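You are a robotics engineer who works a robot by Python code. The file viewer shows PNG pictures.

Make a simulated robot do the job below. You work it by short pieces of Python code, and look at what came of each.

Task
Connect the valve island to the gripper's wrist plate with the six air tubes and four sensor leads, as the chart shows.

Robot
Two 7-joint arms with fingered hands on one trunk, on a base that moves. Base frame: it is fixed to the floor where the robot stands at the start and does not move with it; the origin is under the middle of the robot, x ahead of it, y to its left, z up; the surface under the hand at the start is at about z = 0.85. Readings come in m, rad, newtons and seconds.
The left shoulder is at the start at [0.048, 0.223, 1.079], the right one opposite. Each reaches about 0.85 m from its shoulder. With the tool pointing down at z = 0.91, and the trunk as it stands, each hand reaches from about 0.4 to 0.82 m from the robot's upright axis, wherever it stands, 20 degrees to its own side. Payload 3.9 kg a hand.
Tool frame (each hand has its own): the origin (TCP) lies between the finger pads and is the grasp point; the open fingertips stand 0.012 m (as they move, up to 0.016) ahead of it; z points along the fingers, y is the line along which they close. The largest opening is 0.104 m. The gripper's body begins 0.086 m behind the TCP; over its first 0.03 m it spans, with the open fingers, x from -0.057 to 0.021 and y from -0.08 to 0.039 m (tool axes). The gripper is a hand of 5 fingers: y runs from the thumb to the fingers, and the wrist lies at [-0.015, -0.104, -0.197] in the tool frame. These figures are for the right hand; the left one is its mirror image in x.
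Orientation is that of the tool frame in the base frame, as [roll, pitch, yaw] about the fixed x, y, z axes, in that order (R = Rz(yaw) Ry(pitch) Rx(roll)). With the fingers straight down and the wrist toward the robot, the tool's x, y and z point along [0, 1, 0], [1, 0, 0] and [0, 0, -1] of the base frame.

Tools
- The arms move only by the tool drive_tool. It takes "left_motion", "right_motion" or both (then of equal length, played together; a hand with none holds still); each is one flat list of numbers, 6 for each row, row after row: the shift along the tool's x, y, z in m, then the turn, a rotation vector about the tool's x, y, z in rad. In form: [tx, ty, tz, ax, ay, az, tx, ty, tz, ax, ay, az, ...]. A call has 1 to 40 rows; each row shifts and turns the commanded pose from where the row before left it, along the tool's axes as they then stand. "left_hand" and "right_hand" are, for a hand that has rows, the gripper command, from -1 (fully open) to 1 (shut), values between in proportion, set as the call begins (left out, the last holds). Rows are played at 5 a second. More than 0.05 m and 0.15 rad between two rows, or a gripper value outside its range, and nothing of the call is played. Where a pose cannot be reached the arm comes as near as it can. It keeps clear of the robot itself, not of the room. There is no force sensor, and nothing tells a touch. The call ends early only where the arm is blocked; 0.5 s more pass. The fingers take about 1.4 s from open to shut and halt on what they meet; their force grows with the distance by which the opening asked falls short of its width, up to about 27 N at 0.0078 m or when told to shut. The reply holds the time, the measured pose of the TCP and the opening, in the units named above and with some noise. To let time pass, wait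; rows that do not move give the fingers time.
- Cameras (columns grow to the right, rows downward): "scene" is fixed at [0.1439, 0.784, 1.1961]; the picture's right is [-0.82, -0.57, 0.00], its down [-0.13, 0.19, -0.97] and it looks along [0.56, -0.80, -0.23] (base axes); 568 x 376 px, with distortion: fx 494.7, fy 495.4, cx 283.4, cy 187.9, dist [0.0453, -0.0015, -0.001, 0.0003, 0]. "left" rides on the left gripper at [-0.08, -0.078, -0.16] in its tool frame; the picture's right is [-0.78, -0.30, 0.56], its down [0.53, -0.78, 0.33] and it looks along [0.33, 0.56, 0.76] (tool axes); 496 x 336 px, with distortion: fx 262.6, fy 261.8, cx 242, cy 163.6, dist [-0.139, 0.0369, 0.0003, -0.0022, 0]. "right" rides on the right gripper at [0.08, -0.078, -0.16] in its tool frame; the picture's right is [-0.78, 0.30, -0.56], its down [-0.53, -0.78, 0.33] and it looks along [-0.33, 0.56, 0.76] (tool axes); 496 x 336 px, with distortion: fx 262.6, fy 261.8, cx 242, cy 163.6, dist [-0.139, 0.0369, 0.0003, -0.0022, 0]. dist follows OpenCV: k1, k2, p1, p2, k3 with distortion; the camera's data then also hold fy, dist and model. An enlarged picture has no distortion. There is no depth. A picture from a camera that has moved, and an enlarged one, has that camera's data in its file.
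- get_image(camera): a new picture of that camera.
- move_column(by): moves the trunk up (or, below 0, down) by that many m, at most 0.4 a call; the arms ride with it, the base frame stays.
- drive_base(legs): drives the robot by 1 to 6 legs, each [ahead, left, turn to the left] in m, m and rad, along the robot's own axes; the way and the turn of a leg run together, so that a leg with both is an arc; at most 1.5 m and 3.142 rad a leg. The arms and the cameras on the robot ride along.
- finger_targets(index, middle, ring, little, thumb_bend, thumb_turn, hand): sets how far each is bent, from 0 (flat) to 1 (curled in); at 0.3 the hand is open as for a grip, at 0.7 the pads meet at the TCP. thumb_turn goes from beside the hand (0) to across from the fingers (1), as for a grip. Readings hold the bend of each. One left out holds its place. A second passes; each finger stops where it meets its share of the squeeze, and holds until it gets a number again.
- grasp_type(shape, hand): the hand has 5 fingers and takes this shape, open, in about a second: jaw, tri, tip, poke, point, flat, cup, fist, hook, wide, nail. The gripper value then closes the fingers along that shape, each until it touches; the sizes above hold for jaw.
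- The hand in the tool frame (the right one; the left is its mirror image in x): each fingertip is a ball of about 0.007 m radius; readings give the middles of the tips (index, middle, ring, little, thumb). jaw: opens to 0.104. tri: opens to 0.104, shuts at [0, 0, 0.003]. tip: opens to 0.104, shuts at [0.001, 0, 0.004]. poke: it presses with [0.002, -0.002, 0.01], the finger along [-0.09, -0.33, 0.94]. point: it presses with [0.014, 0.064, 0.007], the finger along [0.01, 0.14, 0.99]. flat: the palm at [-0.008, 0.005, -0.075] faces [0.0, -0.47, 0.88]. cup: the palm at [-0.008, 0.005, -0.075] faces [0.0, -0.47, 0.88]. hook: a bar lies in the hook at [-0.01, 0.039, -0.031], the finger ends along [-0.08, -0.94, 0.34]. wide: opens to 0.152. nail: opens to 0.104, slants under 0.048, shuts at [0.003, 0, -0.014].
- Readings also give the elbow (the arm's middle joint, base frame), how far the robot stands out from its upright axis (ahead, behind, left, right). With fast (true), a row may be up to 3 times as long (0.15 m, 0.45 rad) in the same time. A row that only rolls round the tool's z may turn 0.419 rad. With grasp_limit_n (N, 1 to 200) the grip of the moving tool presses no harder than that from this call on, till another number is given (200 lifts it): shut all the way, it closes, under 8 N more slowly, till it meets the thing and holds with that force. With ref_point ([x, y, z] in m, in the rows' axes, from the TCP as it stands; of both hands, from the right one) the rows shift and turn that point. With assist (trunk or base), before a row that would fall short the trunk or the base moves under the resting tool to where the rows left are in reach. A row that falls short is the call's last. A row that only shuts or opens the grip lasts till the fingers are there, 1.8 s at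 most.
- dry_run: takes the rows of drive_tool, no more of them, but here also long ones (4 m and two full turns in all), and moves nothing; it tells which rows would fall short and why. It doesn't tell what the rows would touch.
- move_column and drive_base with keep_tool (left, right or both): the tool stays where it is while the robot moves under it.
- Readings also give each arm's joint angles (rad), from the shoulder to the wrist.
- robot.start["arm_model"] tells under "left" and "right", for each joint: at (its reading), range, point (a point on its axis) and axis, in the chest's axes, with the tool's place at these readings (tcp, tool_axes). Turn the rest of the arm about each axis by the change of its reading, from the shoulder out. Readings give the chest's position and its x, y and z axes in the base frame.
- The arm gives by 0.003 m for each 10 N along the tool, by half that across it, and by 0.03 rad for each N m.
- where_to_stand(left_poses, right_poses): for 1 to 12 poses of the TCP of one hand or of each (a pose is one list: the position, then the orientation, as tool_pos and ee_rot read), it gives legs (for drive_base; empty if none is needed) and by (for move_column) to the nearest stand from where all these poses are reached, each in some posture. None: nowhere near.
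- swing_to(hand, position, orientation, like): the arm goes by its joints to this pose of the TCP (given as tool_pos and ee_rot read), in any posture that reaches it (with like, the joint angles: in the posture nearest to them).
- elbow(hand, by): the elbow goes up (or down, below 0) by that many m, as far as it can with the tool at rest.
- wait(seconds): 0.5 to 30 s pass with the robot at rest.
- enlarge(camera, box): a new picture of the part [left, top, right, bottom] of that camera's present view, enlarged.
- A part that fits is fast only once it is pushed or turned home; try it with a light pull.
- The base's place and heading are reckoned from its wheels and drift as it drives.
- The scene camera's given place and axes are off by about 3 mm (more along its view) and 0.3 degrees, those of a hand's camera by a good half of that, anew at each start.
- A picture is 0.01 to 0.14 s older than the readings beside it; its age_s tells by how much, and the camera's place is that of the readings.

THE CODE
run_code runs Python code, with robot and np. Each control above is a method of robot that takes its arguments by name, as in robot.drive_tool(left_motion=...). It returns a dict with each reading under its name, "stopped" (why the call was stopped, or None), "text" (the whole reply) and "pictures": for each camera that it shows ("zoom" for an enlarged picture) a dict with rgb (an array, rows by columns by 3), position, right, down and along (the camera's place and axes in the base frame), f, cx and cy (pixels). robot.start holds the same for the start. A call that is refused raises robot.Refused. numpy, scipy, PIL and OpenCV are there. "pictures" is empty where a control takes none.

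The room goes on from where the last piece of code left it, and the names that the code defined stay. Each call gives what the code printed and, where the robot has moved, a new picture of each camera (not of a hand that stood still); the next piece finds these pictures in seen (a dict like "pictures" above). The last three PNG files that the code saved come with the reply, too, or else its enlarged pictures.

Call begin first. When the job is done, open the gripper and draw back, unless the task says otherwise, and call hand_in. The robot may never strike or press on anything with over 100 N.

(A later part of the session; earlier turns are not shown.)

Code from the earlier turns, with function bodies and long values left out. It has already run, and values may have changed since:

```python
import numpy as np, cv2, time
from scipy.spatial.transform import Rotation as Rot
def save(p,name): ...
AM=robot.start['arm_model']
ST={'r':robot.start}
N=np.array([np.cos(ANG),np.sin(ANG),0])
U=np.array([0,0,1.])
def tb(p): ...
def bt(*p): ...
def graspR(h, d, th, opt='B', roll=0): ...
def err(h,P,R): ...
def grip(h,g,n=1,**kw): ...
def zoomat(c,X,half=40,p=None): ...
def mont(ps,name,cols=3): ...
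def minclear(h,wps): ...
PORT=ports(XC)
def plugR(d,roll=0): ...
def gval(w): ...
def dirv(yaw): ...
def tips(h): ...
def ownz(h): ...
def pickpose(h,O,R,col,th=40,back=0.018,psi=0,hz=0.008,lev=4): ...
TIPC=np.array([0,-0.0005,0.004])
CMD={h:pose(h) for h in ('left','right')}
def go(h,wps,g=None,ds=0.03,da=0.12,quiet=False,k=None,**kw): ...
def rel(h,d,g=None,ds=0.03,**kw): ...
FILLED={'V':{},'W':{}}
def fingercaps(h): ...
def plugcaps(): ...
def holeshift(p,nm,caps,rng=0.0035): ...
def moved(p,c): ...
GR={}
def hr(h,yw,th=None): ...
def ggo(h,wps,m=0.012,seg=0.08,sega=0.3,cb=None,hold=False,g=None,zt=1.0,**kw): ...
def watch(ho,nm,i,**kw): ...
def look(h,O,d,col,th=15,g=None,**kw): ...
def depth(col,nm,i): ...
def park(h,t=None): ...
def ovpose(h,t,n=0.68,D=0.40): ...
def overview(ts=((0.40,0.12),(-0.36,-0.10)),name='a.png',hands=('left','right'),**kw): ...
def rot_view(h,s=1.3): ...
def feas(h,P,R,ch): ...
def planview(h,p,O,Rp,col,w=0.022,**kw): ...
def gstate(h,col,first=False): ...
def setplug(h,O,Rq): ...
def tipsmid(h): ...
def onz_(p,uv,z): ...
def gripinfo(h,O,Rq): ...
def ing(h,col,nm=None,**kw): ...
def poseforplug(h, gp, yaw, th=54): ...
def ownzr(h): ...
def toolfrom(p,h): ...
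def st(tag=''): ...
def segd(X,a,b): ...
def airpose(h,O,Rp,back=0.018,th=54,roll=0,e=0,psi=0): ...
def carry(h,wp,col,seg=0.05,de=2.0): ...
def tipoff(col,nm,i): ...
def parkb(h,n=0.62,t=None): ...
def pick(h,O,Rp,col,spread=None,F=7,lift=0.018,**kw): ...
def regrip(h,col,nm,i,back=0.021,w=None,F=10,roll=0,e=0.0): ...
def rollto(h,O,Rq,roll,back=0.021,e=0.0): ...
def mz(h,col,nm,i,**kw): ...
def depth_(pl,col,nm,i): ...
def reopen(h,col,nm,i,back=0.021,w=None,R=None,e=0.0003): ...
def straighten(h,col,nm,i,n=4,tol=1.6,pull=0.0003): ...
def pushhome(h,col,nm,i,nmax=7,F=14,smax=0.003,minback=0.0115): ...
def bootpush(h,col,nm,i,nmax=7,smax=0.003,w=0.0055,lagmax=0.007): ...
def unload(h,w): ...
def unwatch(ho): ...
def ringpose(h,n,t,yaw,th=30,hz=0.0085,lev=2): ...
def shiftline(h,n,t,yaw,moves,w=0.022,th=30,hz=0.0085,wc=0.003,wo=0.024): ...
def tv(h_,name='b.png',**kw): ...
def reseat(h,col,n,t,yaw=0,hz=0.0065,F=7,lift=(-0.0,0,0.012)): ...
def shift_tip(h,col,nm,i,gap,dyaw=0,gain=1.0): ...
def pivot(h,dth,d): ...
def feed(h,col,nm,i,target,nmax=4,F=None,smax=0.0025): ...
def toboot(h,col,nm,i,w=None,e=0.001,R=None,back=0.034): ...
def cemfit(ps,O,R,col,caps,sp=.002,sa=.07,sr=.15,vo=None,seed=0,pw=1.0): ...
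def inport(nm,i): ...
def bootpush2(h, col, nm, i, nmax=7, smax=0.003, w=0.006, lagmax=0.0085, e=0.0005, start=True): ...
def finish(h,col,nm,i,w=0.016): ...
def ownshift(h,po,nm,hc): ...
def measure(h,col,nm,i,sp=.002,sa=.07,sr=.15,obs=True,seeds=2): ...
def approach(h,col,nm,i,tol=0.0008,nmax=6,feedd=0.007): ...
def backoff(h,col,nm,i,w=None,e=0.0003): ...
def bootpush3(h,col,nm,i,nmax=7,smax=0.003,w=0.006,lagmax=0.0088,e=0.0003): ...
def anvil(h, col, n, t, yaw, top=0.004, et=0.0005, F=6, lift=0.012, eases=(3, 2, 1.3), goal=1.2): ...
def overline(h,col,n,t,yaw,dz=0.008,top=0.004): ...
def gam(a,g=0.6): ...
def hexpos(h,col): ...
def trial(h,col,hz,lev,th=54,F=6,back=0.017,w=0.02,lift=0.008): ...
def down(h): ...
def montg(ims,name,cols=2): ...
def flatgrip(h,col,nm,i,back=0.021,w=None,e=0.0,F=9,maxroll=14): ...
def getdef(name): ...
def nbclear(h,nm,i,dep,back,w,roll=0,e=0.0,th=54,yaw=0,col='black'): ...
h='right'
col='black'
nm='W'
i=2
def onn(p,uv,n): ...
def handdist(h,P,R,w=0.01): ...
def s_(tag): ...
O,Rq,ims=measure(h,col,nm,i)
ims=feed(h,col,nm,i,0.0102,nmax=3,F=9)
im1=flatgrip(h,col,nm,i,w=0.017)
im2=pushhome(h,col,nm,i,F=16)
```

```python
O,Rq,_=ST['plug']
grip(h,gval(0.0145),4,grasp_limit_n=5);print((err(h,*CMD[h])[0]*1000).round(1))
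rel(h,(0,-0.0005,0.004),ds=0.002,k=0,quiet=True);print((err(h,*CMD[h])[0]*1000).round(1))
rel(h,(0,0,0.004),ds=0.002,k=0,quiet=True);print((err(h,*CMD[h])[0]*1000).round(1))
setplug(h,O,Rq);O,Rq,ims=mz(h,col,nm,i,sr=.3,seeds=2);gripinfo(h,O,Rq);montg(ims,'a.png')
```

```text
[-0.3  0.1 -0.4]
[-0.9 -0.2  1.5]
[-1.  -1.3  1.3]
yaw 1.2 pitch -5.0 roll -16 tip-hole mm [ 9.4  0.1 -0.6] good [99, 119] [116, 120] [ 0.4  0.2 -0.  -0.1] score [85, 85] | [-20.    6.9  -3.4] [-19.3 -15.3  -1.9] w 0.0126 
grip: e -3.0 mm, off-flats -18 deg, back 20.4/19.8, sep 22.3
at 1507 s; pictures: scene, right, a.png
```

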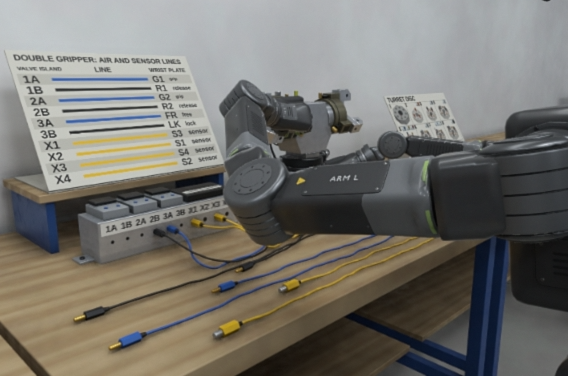

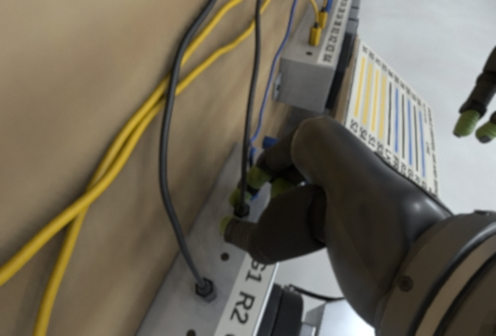

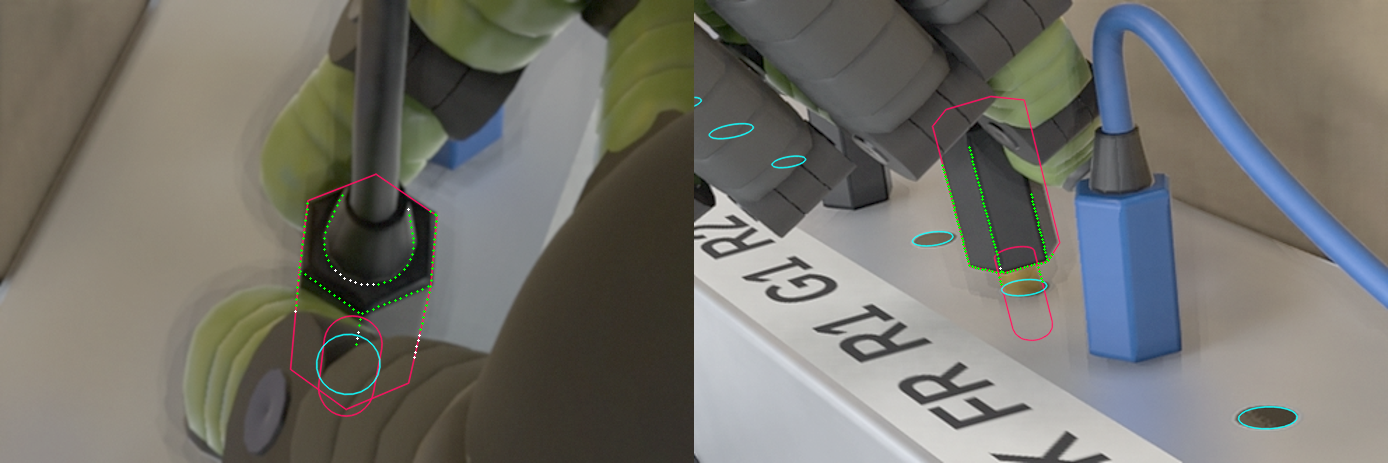

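```python
def flatgrip(h,col,nm,i,back=0.021,w=None,e=0.0,F=9,maxroll=14,minroll=None,side=0.0):
    O,Rq,_=ST['plug'];w=w or (0.0185 if col=='yellow' else 0.016);X=PORT[nm][i];inport(nm,i)
    grip(h,gval(w),5,grasp_limit_n=7);setplug(h,O,Rq);O,Rq,ims=mz(h,col,nm,i)
    ro=np.degrees(Rot.from_matrix(plugR(Rq[:,0]).T@Rq).as_rotvec()[0]);dev=ro%60-30;rl=float(np.clip(dev,-maxroll if minroll is None else minroll,maxroll))
    R=graspR(h,N,54,roll=rl);P_,R_=toolfrom(ownz(h),h);o,r=GR[h];gp=o-r[:,0]*back;dv=R_@(gp-TIPC)+U*e
    c=P_+R_@TIPC+dv;print('plug off flats %.0f, hand roll %.0f'%(dev,rl),minclear(h,[(c-R@TIPC,R)])[:2])
    go(h,[(c-R@TIPC,R)],ds=0.003,da=0.05,k=0,quiet=True)
    for k in range(3):
        setplug(h,O,Rq);O,Rq,ims=mz(h,col,nm,i);P_,R_=toolfrom(ownz(h),h);o,r=GR[h];gp=o-r[:,0]*back;d=tb(R_@(gp-TIPC))+[0,0,e];er=err(h,*CMD[h])[0]
        ex=np.sign(er)*np.maximum(np.abs(er)-0.001,0);d=d-ex
        print('  to go',(d*1000).round(1),'err',(er*1000).round(1))
        if abs(d[2])<0.001 and abs(d[1])<0.002 and abs(d[0])<0.002: break
        rel(h,d*0.8,ds=0.003,k=0,quiet=True)
    grip(h,1,grasp_limit_n=F);setplug(h,O,Rq);O,Rq,im2=mz(h,col,nm,i);ST['e']=gripinfo(h,O,Rq);return ims+im2
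im1=flatgrip(h,col,nm,i);montg(im1,'a.png',2)
```

```text
yaw 0.2 pitch 0.6 roll -18 tip-hole mm [9.  0.  0.1] good [125, 76] [151, 80] [-0.5 -0.   0.4 -0.1] score [84] | [-17.    9.6   1.3] [-18.2 -19.9   3.1] w 0.016 
plug off flats 12, hand roll 12 [('plate', (0.016, 0)), ('table', (0.025, 5))]
yaw -0.5 pitch 1.9 roll -18 tip-hole mm [ 9.1 -0.1  0.2] good [116, 69] [126, 69] [-0.4 -0.1  0.4  0. ] score [79] | [-19.   13.7   3.8] [-20.  -14.6  -2. ] w 0.0163 
  to go [-1.3  0.3 -1.1] err [-1.2  0.1 -0.1]
yaw -1.3 pitch 2.1 roll -18 tip-hole mm [ 9.  -0.2  0.3] good [109, 79] [122, 79] [-0.1 -0.2  0.4  0.1] score [83] | [-21.2  13.9   2.5] [-22.  -14.7  -2.8] w 0.0166 
  to go [0.9 0.1 0.3] err [-1.5 -1.1  0.7]
yaw -2.8 pitch 1.4 roll -18 tip-hole mm [ 8.8 -0.3  0.2] good [93, 85] [98, 85] [-0.1 -0.3  0.3  0.2] score [75] | [-22.7   7.9   0.9] [-21.6 -13.4  -2.2] w 0.0071 
grip: e -0.8 mm, off-flats -3 deg, back 22.1/20.9, sep 21.5
at 1512 s; pictures: scene, right, a.png
```

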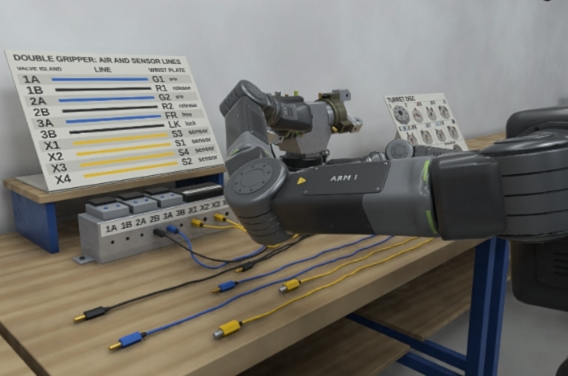

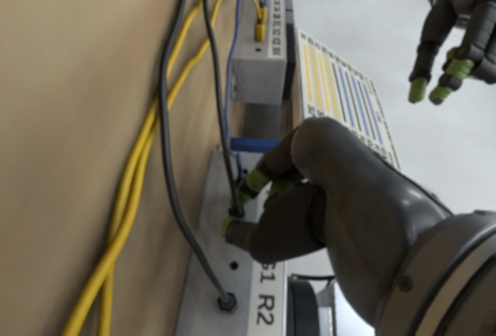

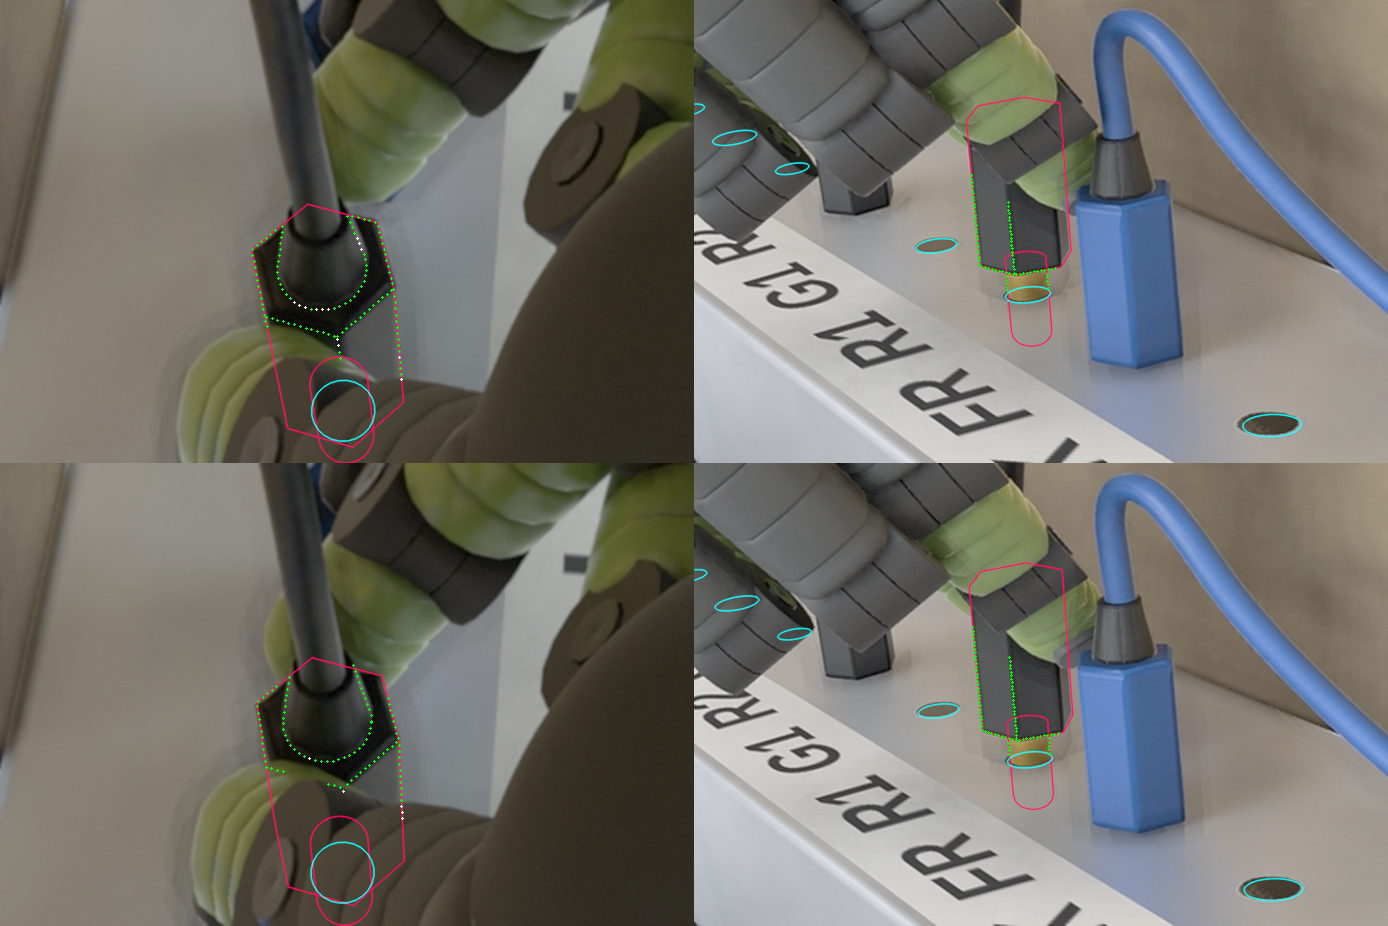

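```python
straighten(h,col,nm,i)
im2=pushhome(h,col,nm,i,F=16)
montg(im2,'a.png',2)
```

```text
yaw -2.5 pitch 0.8 roll -19 tip-hole mm [ 9.  -0.3  0.1] good [88, 85] [97, 85] [-0.  -0.2  0.1 -0. ] score [74] | [-22.1   6.8   1.8] [-21.3 -13.7  -2.2] w 0.0061 
yaw 0.3 pitch -0.1 roll -19 tip-hole mm [ 9.1  0.  -0. ] good [76, 88] [84, 88] [ 0.2  0.1  0.1 -0.2] score [72] | [-20.5   7.5   1.2] [-20.2 -13.   -1.6] w 0.006 
yaw 0.5 pitch -0.2 roll -20 tip-hole mm [ 9.1  0.1 -0. ] good [75, 87] [83, 88] [ 0.2  0.   0.1 -0.1] score [73] | [-20.5   7.6   1.2] [-20.2 -12.9  -1.6] w 0.006 
yaw 0.8 pitch -1.0 roll -19 tip-hole mm [ 9.1  0.1 -0.1] good [82, 97] [99, 102] [ 0.2  0.1  0.  -0. ] score [77] | [-21.3   8.3   1.8] [-20.5 -12.3  -1.3] w 0.0069 
>> remaining 6.5 lag 1.4 hold 20.9 e 0.3 back 21.8
right at [ 0.8166 -0.1498  0.8882] err mm [ 4.3 -0.4  0.5] deg [-0.2 -0.2 -0.2] w 0.0069
yaw 0.3 pitch 1.1 roll -19 tip-hole mm [9.9 0.  0.1] good [81, 86] [90, 86] [-0.   0.   0.3 -0.1] score [73] | [-20.8   6.6   2.2] [-19.9 -13.9  -1. ] w 0.0069 
>> remaining 5.7 lag 4.3 hold 20.9 e -0.4 back 22.6
right at [ 0.8193 -0.1487  0.8887] err mm [ 4.7 -1.7  0.4] deg [-0.2 -0.3 -0.2] w 0.0069
yaw -1.0 pitch 1.1 roll -18 tip-hole mm [11.  -0.2  0.2] good [84, 73] [89, 74] [ 0.1 -0.1  0.3 -0. ] score [69] | [-20.2   7.8   2.6] [-19.9 -12.4  -1.5] w 0.0069 
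>> remaining 4.6 lag 4.7 hold 20.6 e -0.4 back 21.5
right at [ 0.8234 -0.1489  0.8886] err mm [ 3.5 -2.1  1. ] deg [-0.1 -0.3 -0.3] w 0.007
yaw -0.3 pitch 0.7 roll -16 tip-hole mm [14.9 -0.1  0.2] good [86, 72] [94, 72] [ 0.   0.   0.4 -0. ] score [70] | [-20.5   7.9   2.1] [-20.4 -12.3  -2. ] w 0.007 
>> remaining 0.8 lag 3.5 hold 20.6 e -0.8 back 21.3
right at [ 0.8243 -0.1494  0.8885] err mm [ 4.7 -2.   1.4] deg [-0.1 -0.3 -0.2] w 0.0069
yaw 0.2 pitch 0.4 roll -17 tip-hole mm [15.8  0.1  0.1] good [90, 72] [97, 72] [ 0.   0.1  0.3 -0.1] score [70] | [-20.    8.    1.4] [-20.1 -12.2  -2.7] w 0.0069 
>> remaining -0.1 lag 4.7 hold 20.6 e -1.0 back 21.3
at 1517 s; pictures: scene, right, a.png
```

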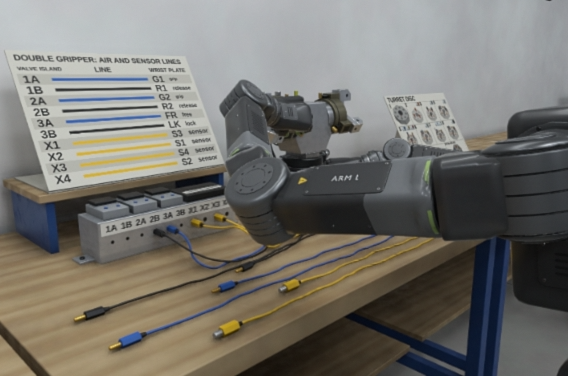

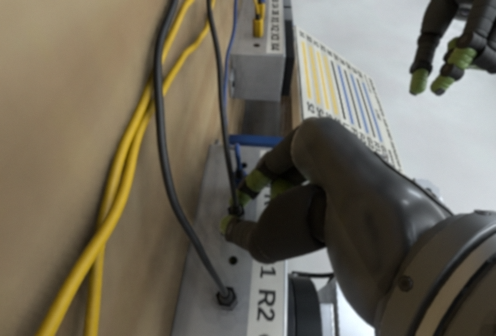

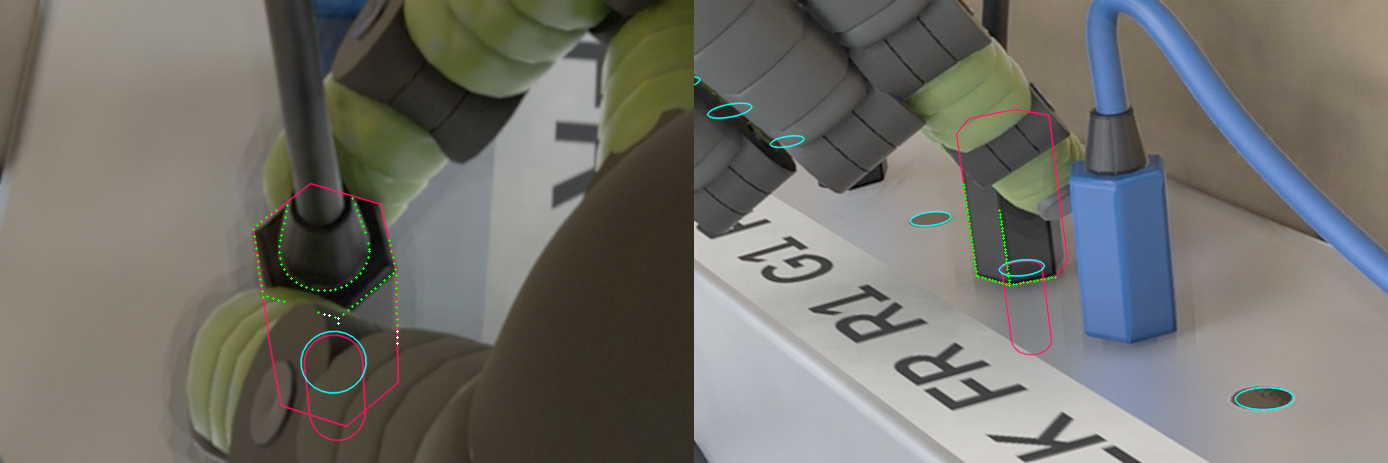

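```python
rel(h,(0.001,0,0),ds=0.002,k=0,quiet=True)
ims=finish(h,col,nm,i,w=0.016)
montg(ims,'a.png',2);print(FILLED)
unwatch('left');park('right');ps=overview(name='b.png')
```

```text
right at [ 0.8245 -0.1495  0.8886] err mm [ 5.4 -1.9  1.3] deg [-0.1 -0.3 -0.4] w 0.007
right (array([0. , 2.2]), [0, 3])
left (array([-1.8, -1.5]), [0, 3, 5, 6])
W 2 O [ 0.8476 -0.1474  0.8867] yaw -0.0 pitch -0.2 roll -18 front-face mm [ 0.1  0.1 -0.1] [164, 188] [218, 193] [ 0. -0.  0.  0.]
{'V': {6: 'yellow', 4: 'blue', 8: 'yellow', 3: 'black'}, 'W': {1: 'blue', 9: 'yellow', 8: 'yellow', 4: 'black', 2: 'black'}}
at 1546 s; pictures: scene, right, left, a.png, b.png
```

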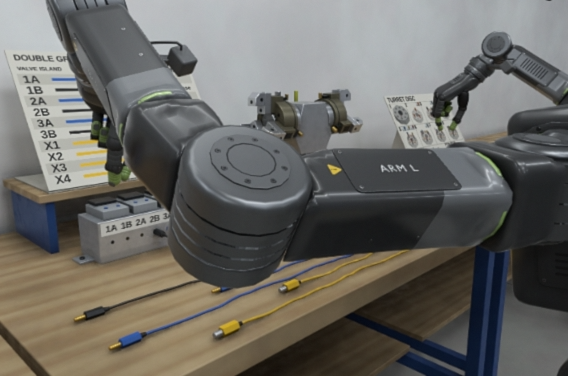

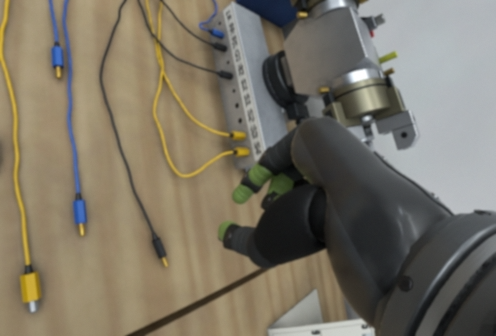

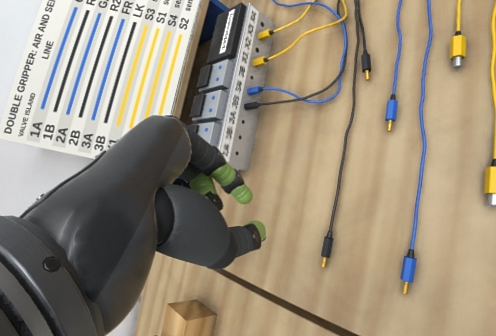

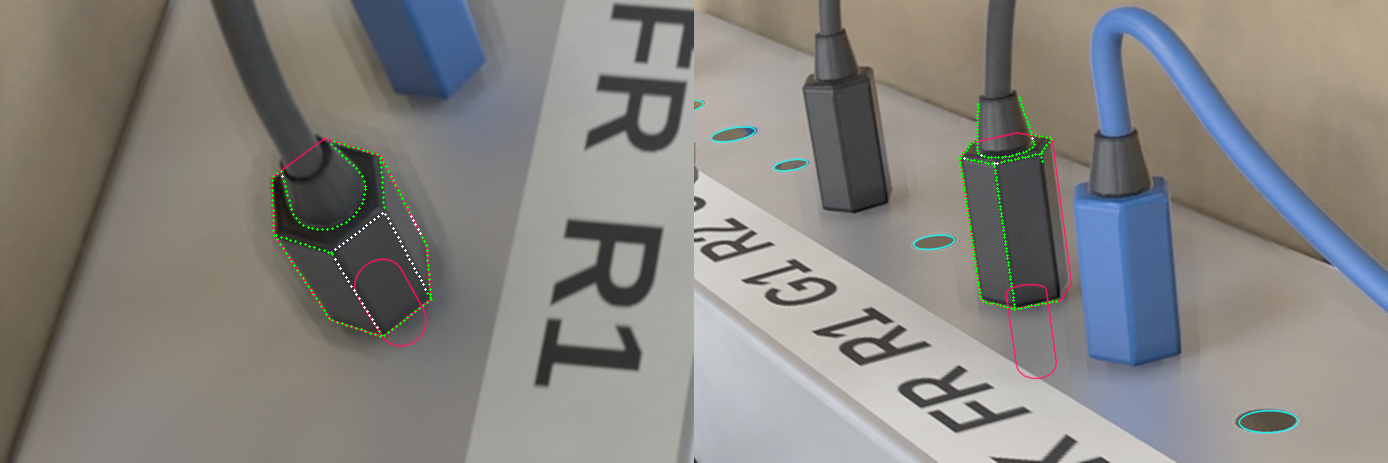

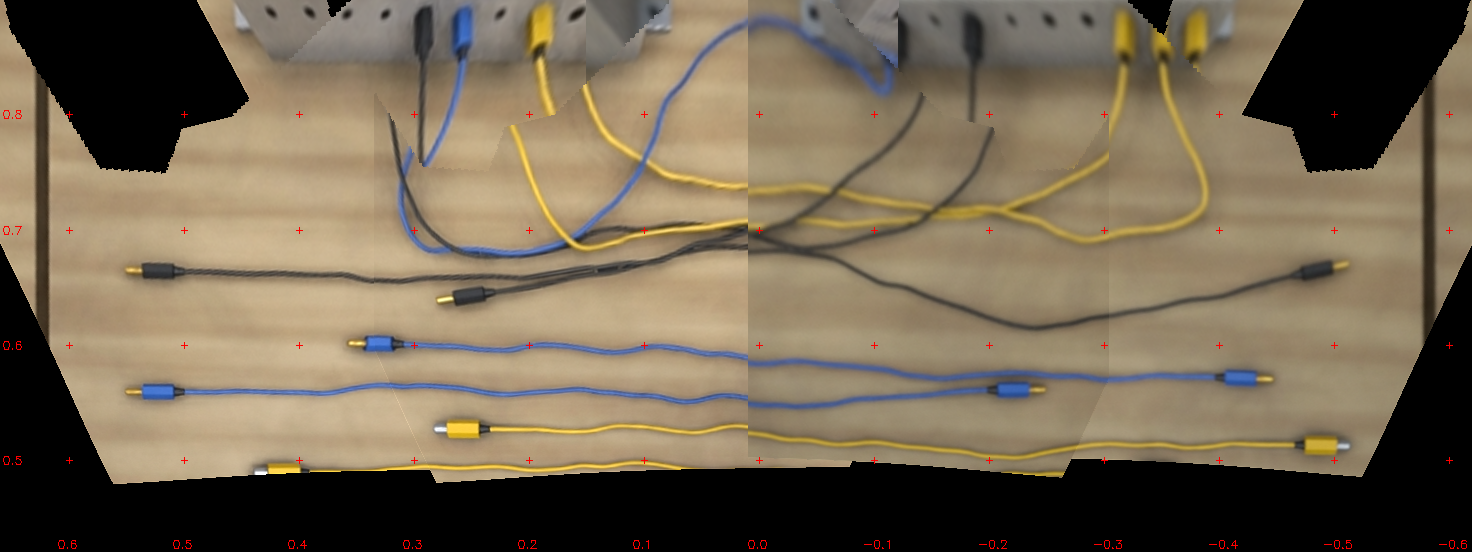

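```python
h='left';park('right')
ims=[];PV=[]
for t in (0.115,0.425):
    ggo(h,[ovpose(h,t,n=0.78,D=0.33)],m=0.015,ds=0.04,da=0.14,seg=0.12)
    p=zoomat(h,bt(0.855,t+(0.012 if t<0.2 else -0.012),0.915),62);hs=holeshift(p,'V',fingercaps(h)+plugcaps());print(hs)
    p=moved(p,hs[0]) if hs else p;PV.append({k:(np.array(v) if k in('position','along','right','down') else v) for k,v in p.items()});ims.append(p['rgb'])
save(cv2.resize(np.hstack(ims),None,fx=2,fy=2,interpolation=cv2.INTER_CUBIC),'a.png');print(ims[0].shape)
```

```text
(array([ 0.0004, -0.0028]), [9])
(array([-0.002 , -0.0027]), [0, 1])
(331, 496, 3)
at 1557 s; pictures: scene, right, left, a.png
```

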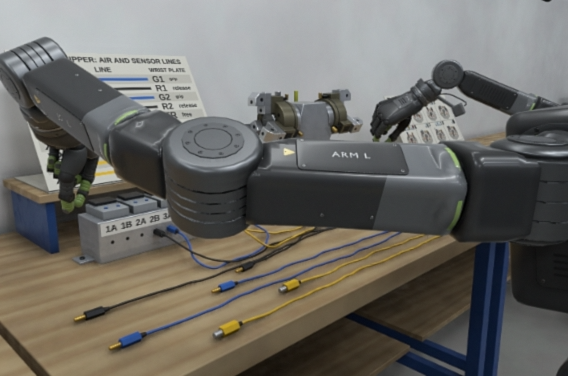

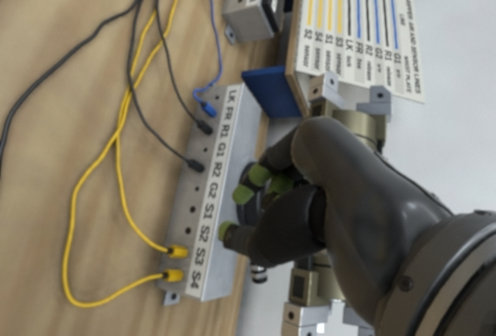

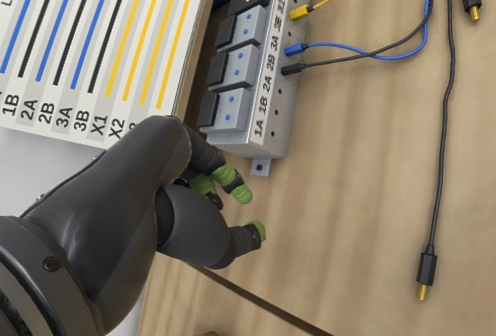

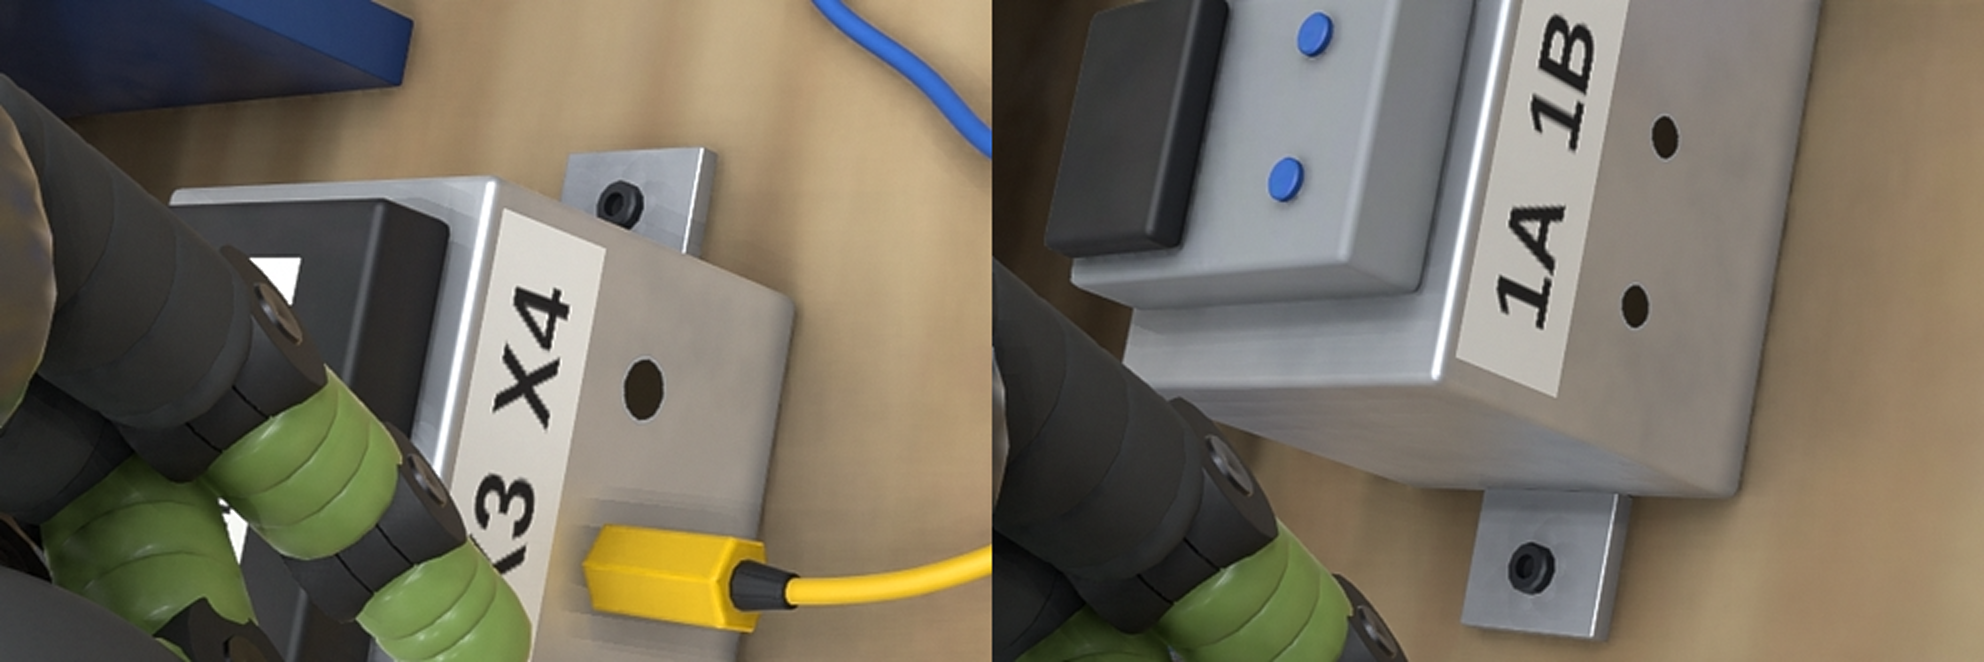

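```python
def onzz(p,uv,z):
    d=p['along']+p['right']*(uv[0]-p['cx'])/p['f']+p['down']*(uv[1]-p['cy'])/p['f'];C=p['position'];return C+d*((z-C[2])/d[2])
p=PV[0];nV=PORT['V'][9]@N
c1=onn(p,(494/2,177/2),nV+0.0005);print('block corner',tb(c1),tb(PORT['V'][9]))
c2=onzz(p,(448/2,224/2),c1[2]);print('box base',tb(c2))
c3=onn(p,(383/2,199/2),c2@N+0.0005);print('box top',tb(c3),tb(onn(p,(349/2,370/2),c2@N+0.0005)),tb(onzz(p,(178/2,205/2),c3[2])))
h='left';col='black';nm='V';i=5
O,Rp,im,p=look(h,bt(0.640,0.266,0.855),dirv(100),col,g=gval(0.022),ya=12)
p2=zoomat(h,O-0.013*Rp[:,0],80)
mont([im,planview(h,p2,O,Rp,col,w=0.021,th=56,hz=0.0045,lev=1.5,back=0.021)],'a.png')
P,R=pickpose(h,O,Rp,col,th=56,hz=0.0045,lev=1.5,back=0.021);print(feas(h,P,R,None),minclear(h,[(P,R)]))
save(tv(h,t0=0.0,t1=0.45,n0=0.56,n1=0.80,s=2600),'b.png')
```

```text
block corner [0.8475 0.1084 0.928 ] [0.847  0.1323 0.8867]
box base [0.8558 0.1157 0.928 ]
box top [0.8563 0.1156 0.9415] [0.8563 0.1421 0.9416] [0.9089 0.1154 0.9415]
O [0.6388 0.2628 0.855 ] yaw 98.9 pitch 0.0 roll 0 [129] 128 0.08 moved 0.3
(np.float64(0.23), -2.3, np.float64(-1.8)) [('table', (-0.006, 5)), ('valve', (0.15, 4)), ('valve2', (0.156, 4))]
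at 1562 s; pictures: scene, left, a.png, b.png
```

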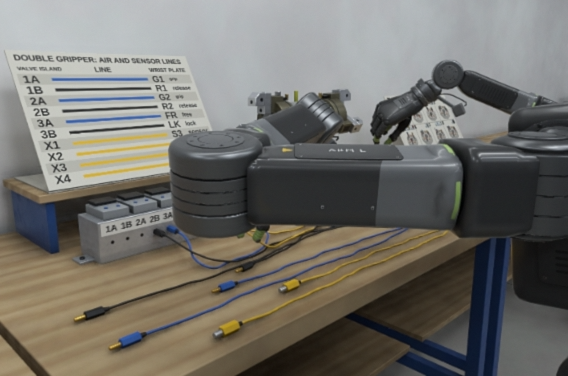

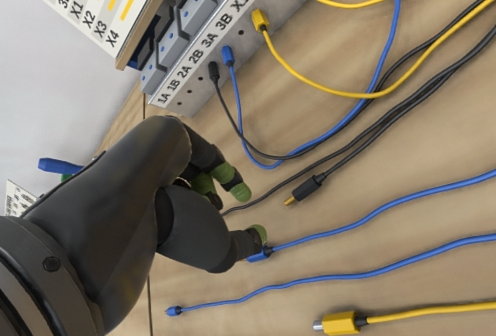

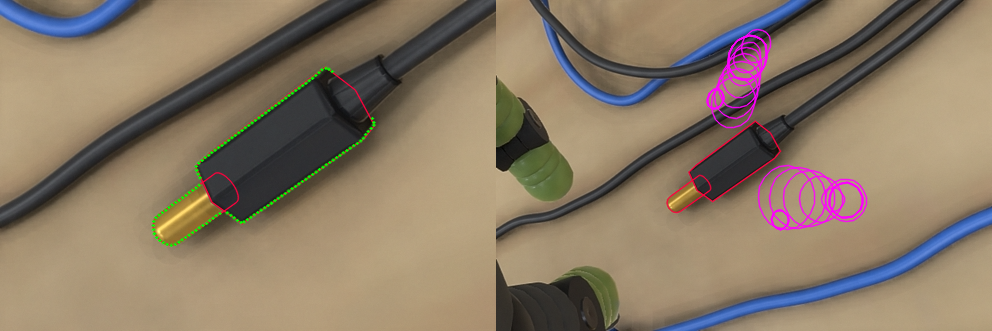

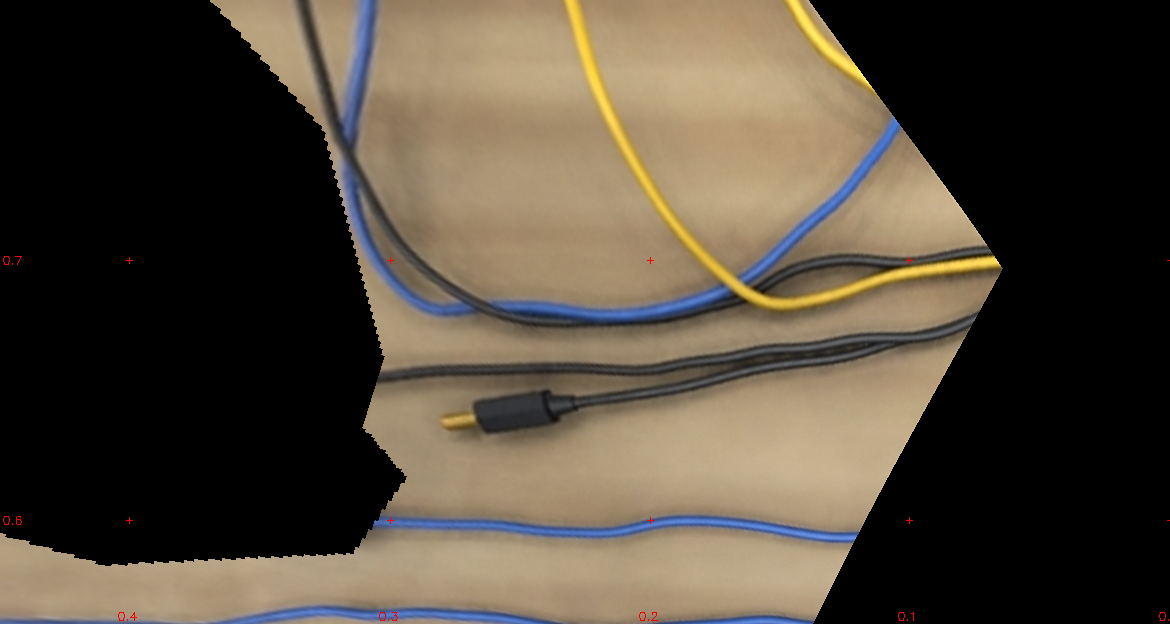

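```python
BOXC=bt(0.8558,0.1156,0.9416)
ims=shiftline(h,0.654,0.318,90,[(0.006,0,0.004),(0.026,0.0,0.002),(0.0,-0.02,0.0)],w=0.017,wo=0.017,wc=0.003)
O,Rp,im,p=look(h,O,Rp[:,0],col,g=gval(0.022),ya=15);mont(ims,'b.png')
p2=zoomat(h,O-0.013*Rp[:,0],80)
mont([im,planview(h,p2,O,Rp,col,w=0.02,th=50,hz=0.0045,lev=1.5,back=0.021)],'a.png')
```

```text
[('V4b', (104.3, 3)), ('V3b', (105.1, 3))]
left at [0.6538 0.3149 0.8621] err mm [ 0.6  1.1 -1.1] deg [0.  0.1 0.1] w 0.0145
O [0.6385 0.2647 0.855 ] yaw 98.7 pitch 0.0 roll 0 [127] 125 0.04 moved 0.4
at 1575 s; pictures: scene, left, b.png, a.png
```

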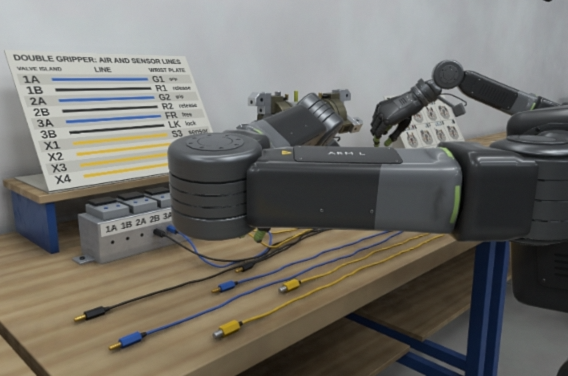

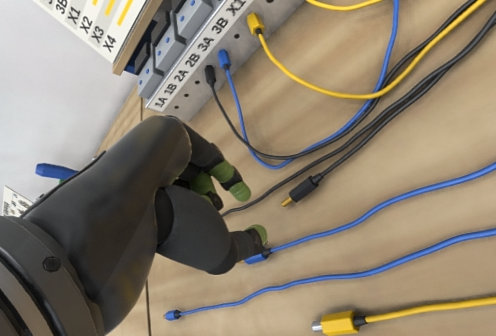

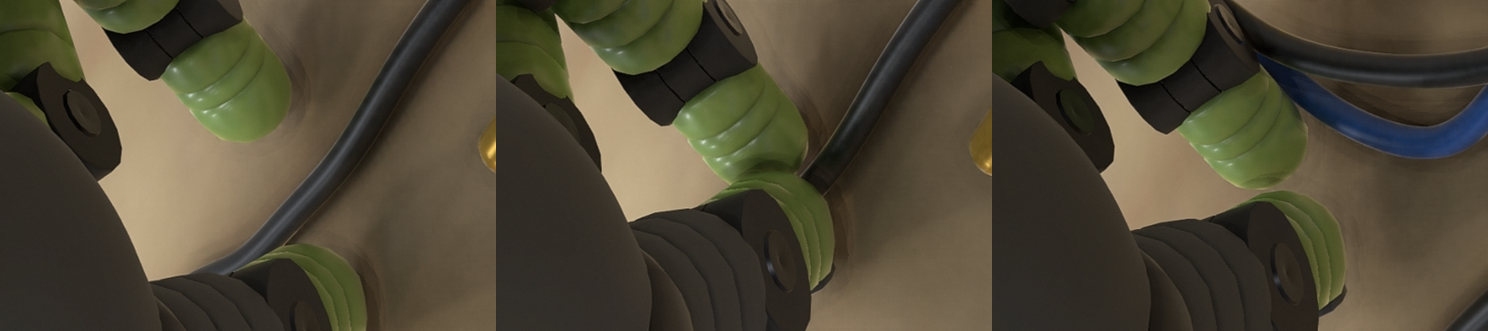

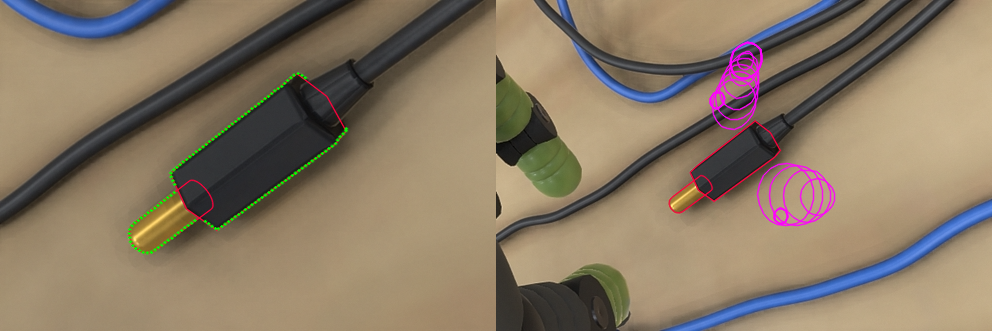

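```python
P,R=pickpose(h,O,Rp,col,th=40,hz=0.013,lev=0,back=0.015)
ggo(h,[(P+U*0.05,R),(P+U*0.02,R)],g=gval(0.026),m=0.004);go(h,[(P+U*0.005,R,0.01),(P,R,0.003)],k=0);ims=[ownz(h)];print(*tips(h))
rel(h,(-0.024,-0.002,0),ds=0.004,k=0,quiet=True);ims.append(ownz(h))
rel(h,(0.005,0,0.003),ds=0.004,k=0,quiet=True);rel(h,(0,0,0.05),ds=0.015,quiet=True)
O,Rp,im,p=look(h,O-N*0.014,Rp[:,0],col,g=gval(0.022),ya=15);mont(ims,'b.png')
p2=zoomat(h,O-0.013*Rp[:,0],80)
mont([im,planview(h,p2,O,Rp,col,w=0.02,th=52,hz=0.0045,lev=1.5,back=0.021)],'a.png')
```

```text
left at [0.6425 0.2475 0.8653] err mm [-0.9 -0.1 -0.2] deg [-0.3  0.  -0.2] w 0.0266
[0.6611 0.252  0.8618] [0.6221 0.2467 0.8627]
O [0.6206 0.2589 0.855 ] yaw 109.9 pitch 0.0 roll 0 [132] 132 0.03 moved 0.5
at 1585 s; pictures: scene, left, b.png, a.png
```

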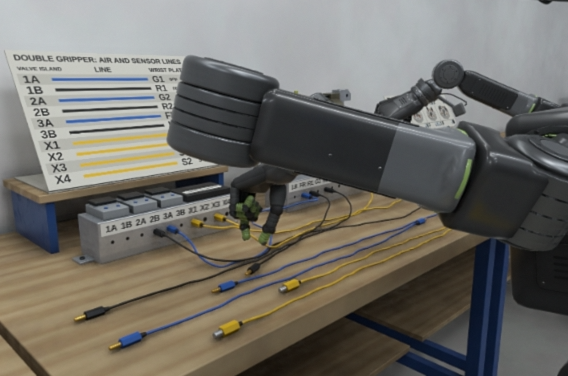

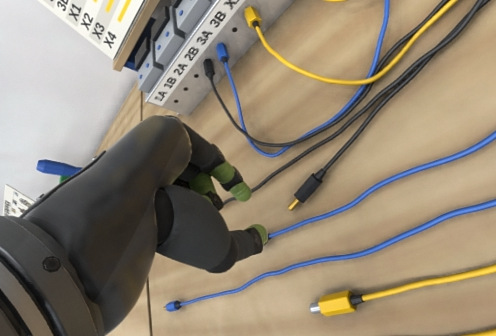

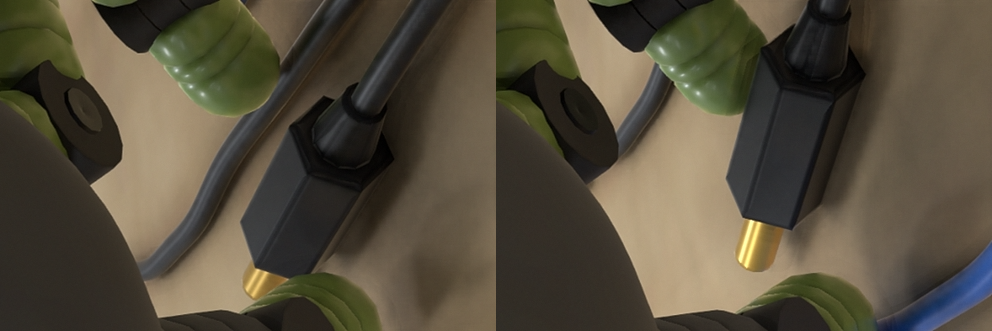

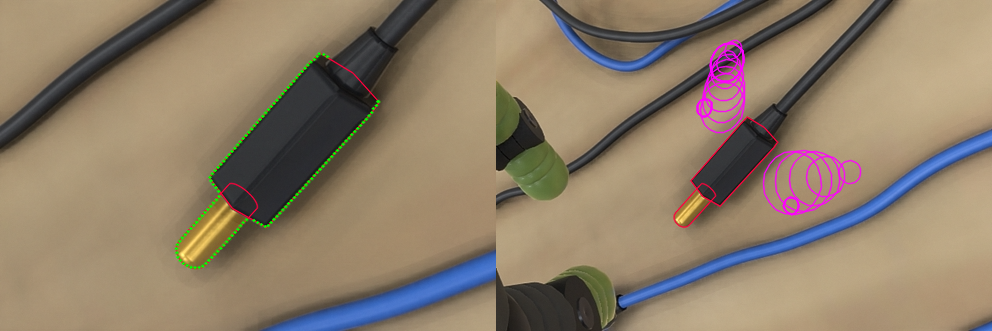

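```python
print(getdef('feas'),getdef('guard'));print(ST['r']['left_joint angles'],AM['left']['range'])
for th,psi in ((52,0),(52,-8),(48,-8),(48,-14)):
    P,R=pickpose(h,O,Rp,col,th=th,hz=0.0045,lev=1.5,back=0.020,psi=psi);print(th,psi,feas(h,P,R,None),minclear(h,[(P,R)]))
save(planview(h,p2,O,Rp,col,w=0.021,th=50,hz=0.0045,lev=1.5,back=0.020,psi=-8),'a.png')
```

```text
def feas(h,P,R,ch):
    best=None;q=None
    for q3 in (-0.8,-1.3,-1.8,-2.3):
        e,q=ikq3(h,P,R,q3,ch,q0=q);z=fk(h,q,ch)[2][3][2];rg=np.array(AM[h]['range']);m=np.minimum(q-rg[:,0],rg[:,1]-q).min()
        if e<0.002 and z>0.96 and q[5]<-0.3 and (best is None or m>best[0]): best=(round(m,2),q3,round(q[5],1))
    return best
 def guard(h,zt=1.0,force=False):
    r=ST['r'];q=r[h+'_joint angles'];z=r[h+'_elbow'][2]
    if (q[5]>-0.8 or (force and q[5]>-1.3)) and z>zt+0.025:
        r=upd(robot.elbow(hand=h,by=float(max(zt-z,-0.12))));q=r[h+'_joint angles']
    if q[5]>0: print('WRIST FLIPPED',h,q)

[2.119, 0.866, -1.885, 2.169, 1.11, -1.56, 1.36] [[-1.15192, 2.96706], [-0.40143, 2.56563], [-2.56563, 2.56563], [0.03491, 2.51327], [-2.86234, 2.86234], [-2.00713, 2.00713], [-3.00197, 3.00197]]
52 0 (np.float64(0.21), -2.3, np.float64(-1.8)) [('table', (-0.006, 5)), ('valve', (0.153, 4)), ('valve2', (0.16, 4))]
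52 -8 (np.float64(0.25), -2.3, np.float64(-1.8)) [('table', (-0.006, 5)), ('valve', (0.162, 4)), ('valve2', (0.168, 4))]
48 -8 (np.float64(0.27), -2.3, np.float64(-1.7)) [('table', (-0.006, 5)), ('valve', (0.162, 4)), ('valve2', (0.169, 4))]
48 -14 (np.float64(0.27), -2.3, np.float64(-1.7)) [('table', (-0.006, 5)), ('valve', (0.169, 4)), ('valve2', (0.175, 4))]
at 1585 s; pictures: a.png
```

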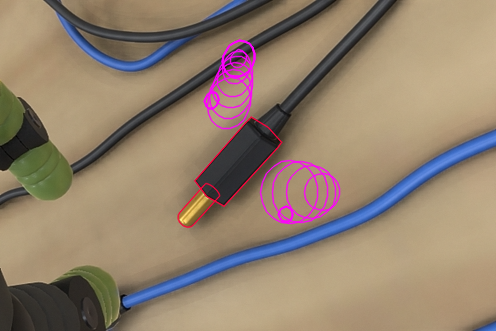

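```python
s=pick(h,O,Rp,col,w=0.021,back=0.020,hz=0.005,lev=1.5,th=50,psi=-5,lift=0.014,F=6)
save(gam(rot_view(h),0.8),'b.png')
```

```text
clear [('V8b', (116.8, 3)), ('V6b', (120.4, 3))] cam [0.5975 0.0508 0.8958]
left at [0.6294 0.2363 0.8602] err mm [-0.8  1.  -3.6] deg [-0.1  0.   0.1] w 0.0196
[0.6461 0.2438 0.8579] [0.6108 0.2358 0.8594] [1.993, 0.246, -2.21, 1.768, 1.136, -1.827, 1.449]
open: e 0.5 flat 27 pitch 4 yaw -5
closed: e 0.8 flat 27 pitch 4 yaw -8
hold 0.0235
lifted: e 1.1 flat -18 pitch 4 yaw -8
at 1591 s; pictures: scene, left, a.png, b.png
```

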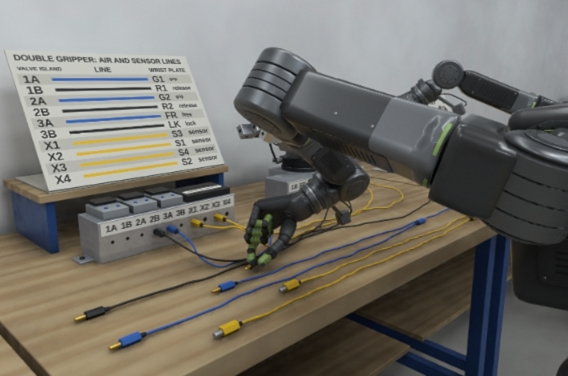

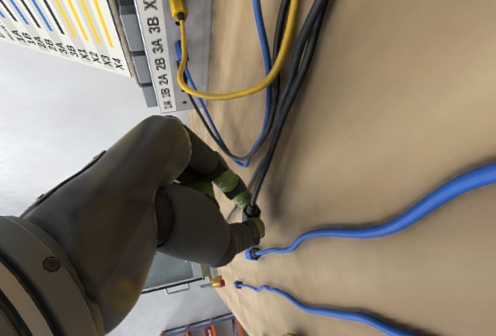

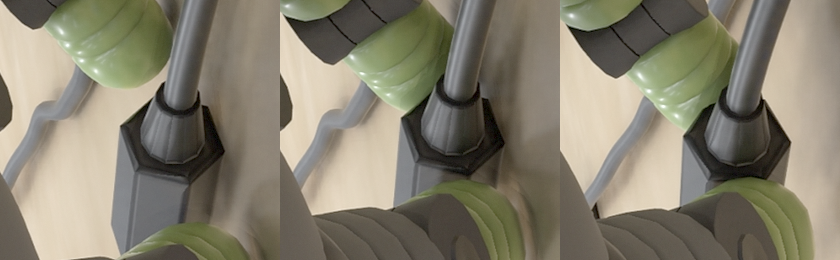

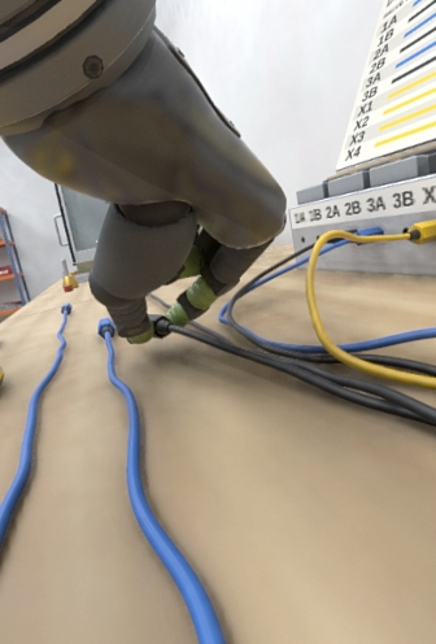

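```python
carry(h,[(bt(0.645,0.245,0.893),hr(h,85,50)),(bt(0.70,0.262,0.90),hr(h,45,50)),(bt(0.755,0.256,0.895),hr(h,5,50))],col,seg=0.04,de=2.0)
save(gam(rot_view(h),0.8),'b.png')
```

```text
[0.637 0.241 0.882] e 1.0 flat -7 pitch 5 yaw -10 q6 -1.752
[0.645 0.245 0.893] e 0.9 flat -12 pitch 5 yaw -10 q6 -1.653
[0.663 0.251 0.895] e 0.9 flat -12 pitch 6 yaw -11 q6 -1.518
[0.682 0.256 0.898] e 0.5 flat -16 pitch 7 yaw -12 q6 -1.33
[0.7   0.262 0.9  ] e 0.2 flat -17 pitch 9 yaw -13 q6 -1.033
[0.718 0.26  0.898] e 0.5 flat -14 pitch 10 yaw -14 q6 -0.932
[0.737 0.258 0.897] e 0.5 flat -9 pitch 10 yaw -14 q6 -0.723
[0.755 0.256 0.895] e 0.6 flat -8 pitch 10 yaw -15 q6 -0.604
at 1604 s; pictures: scene, left, c.png, b.png
```

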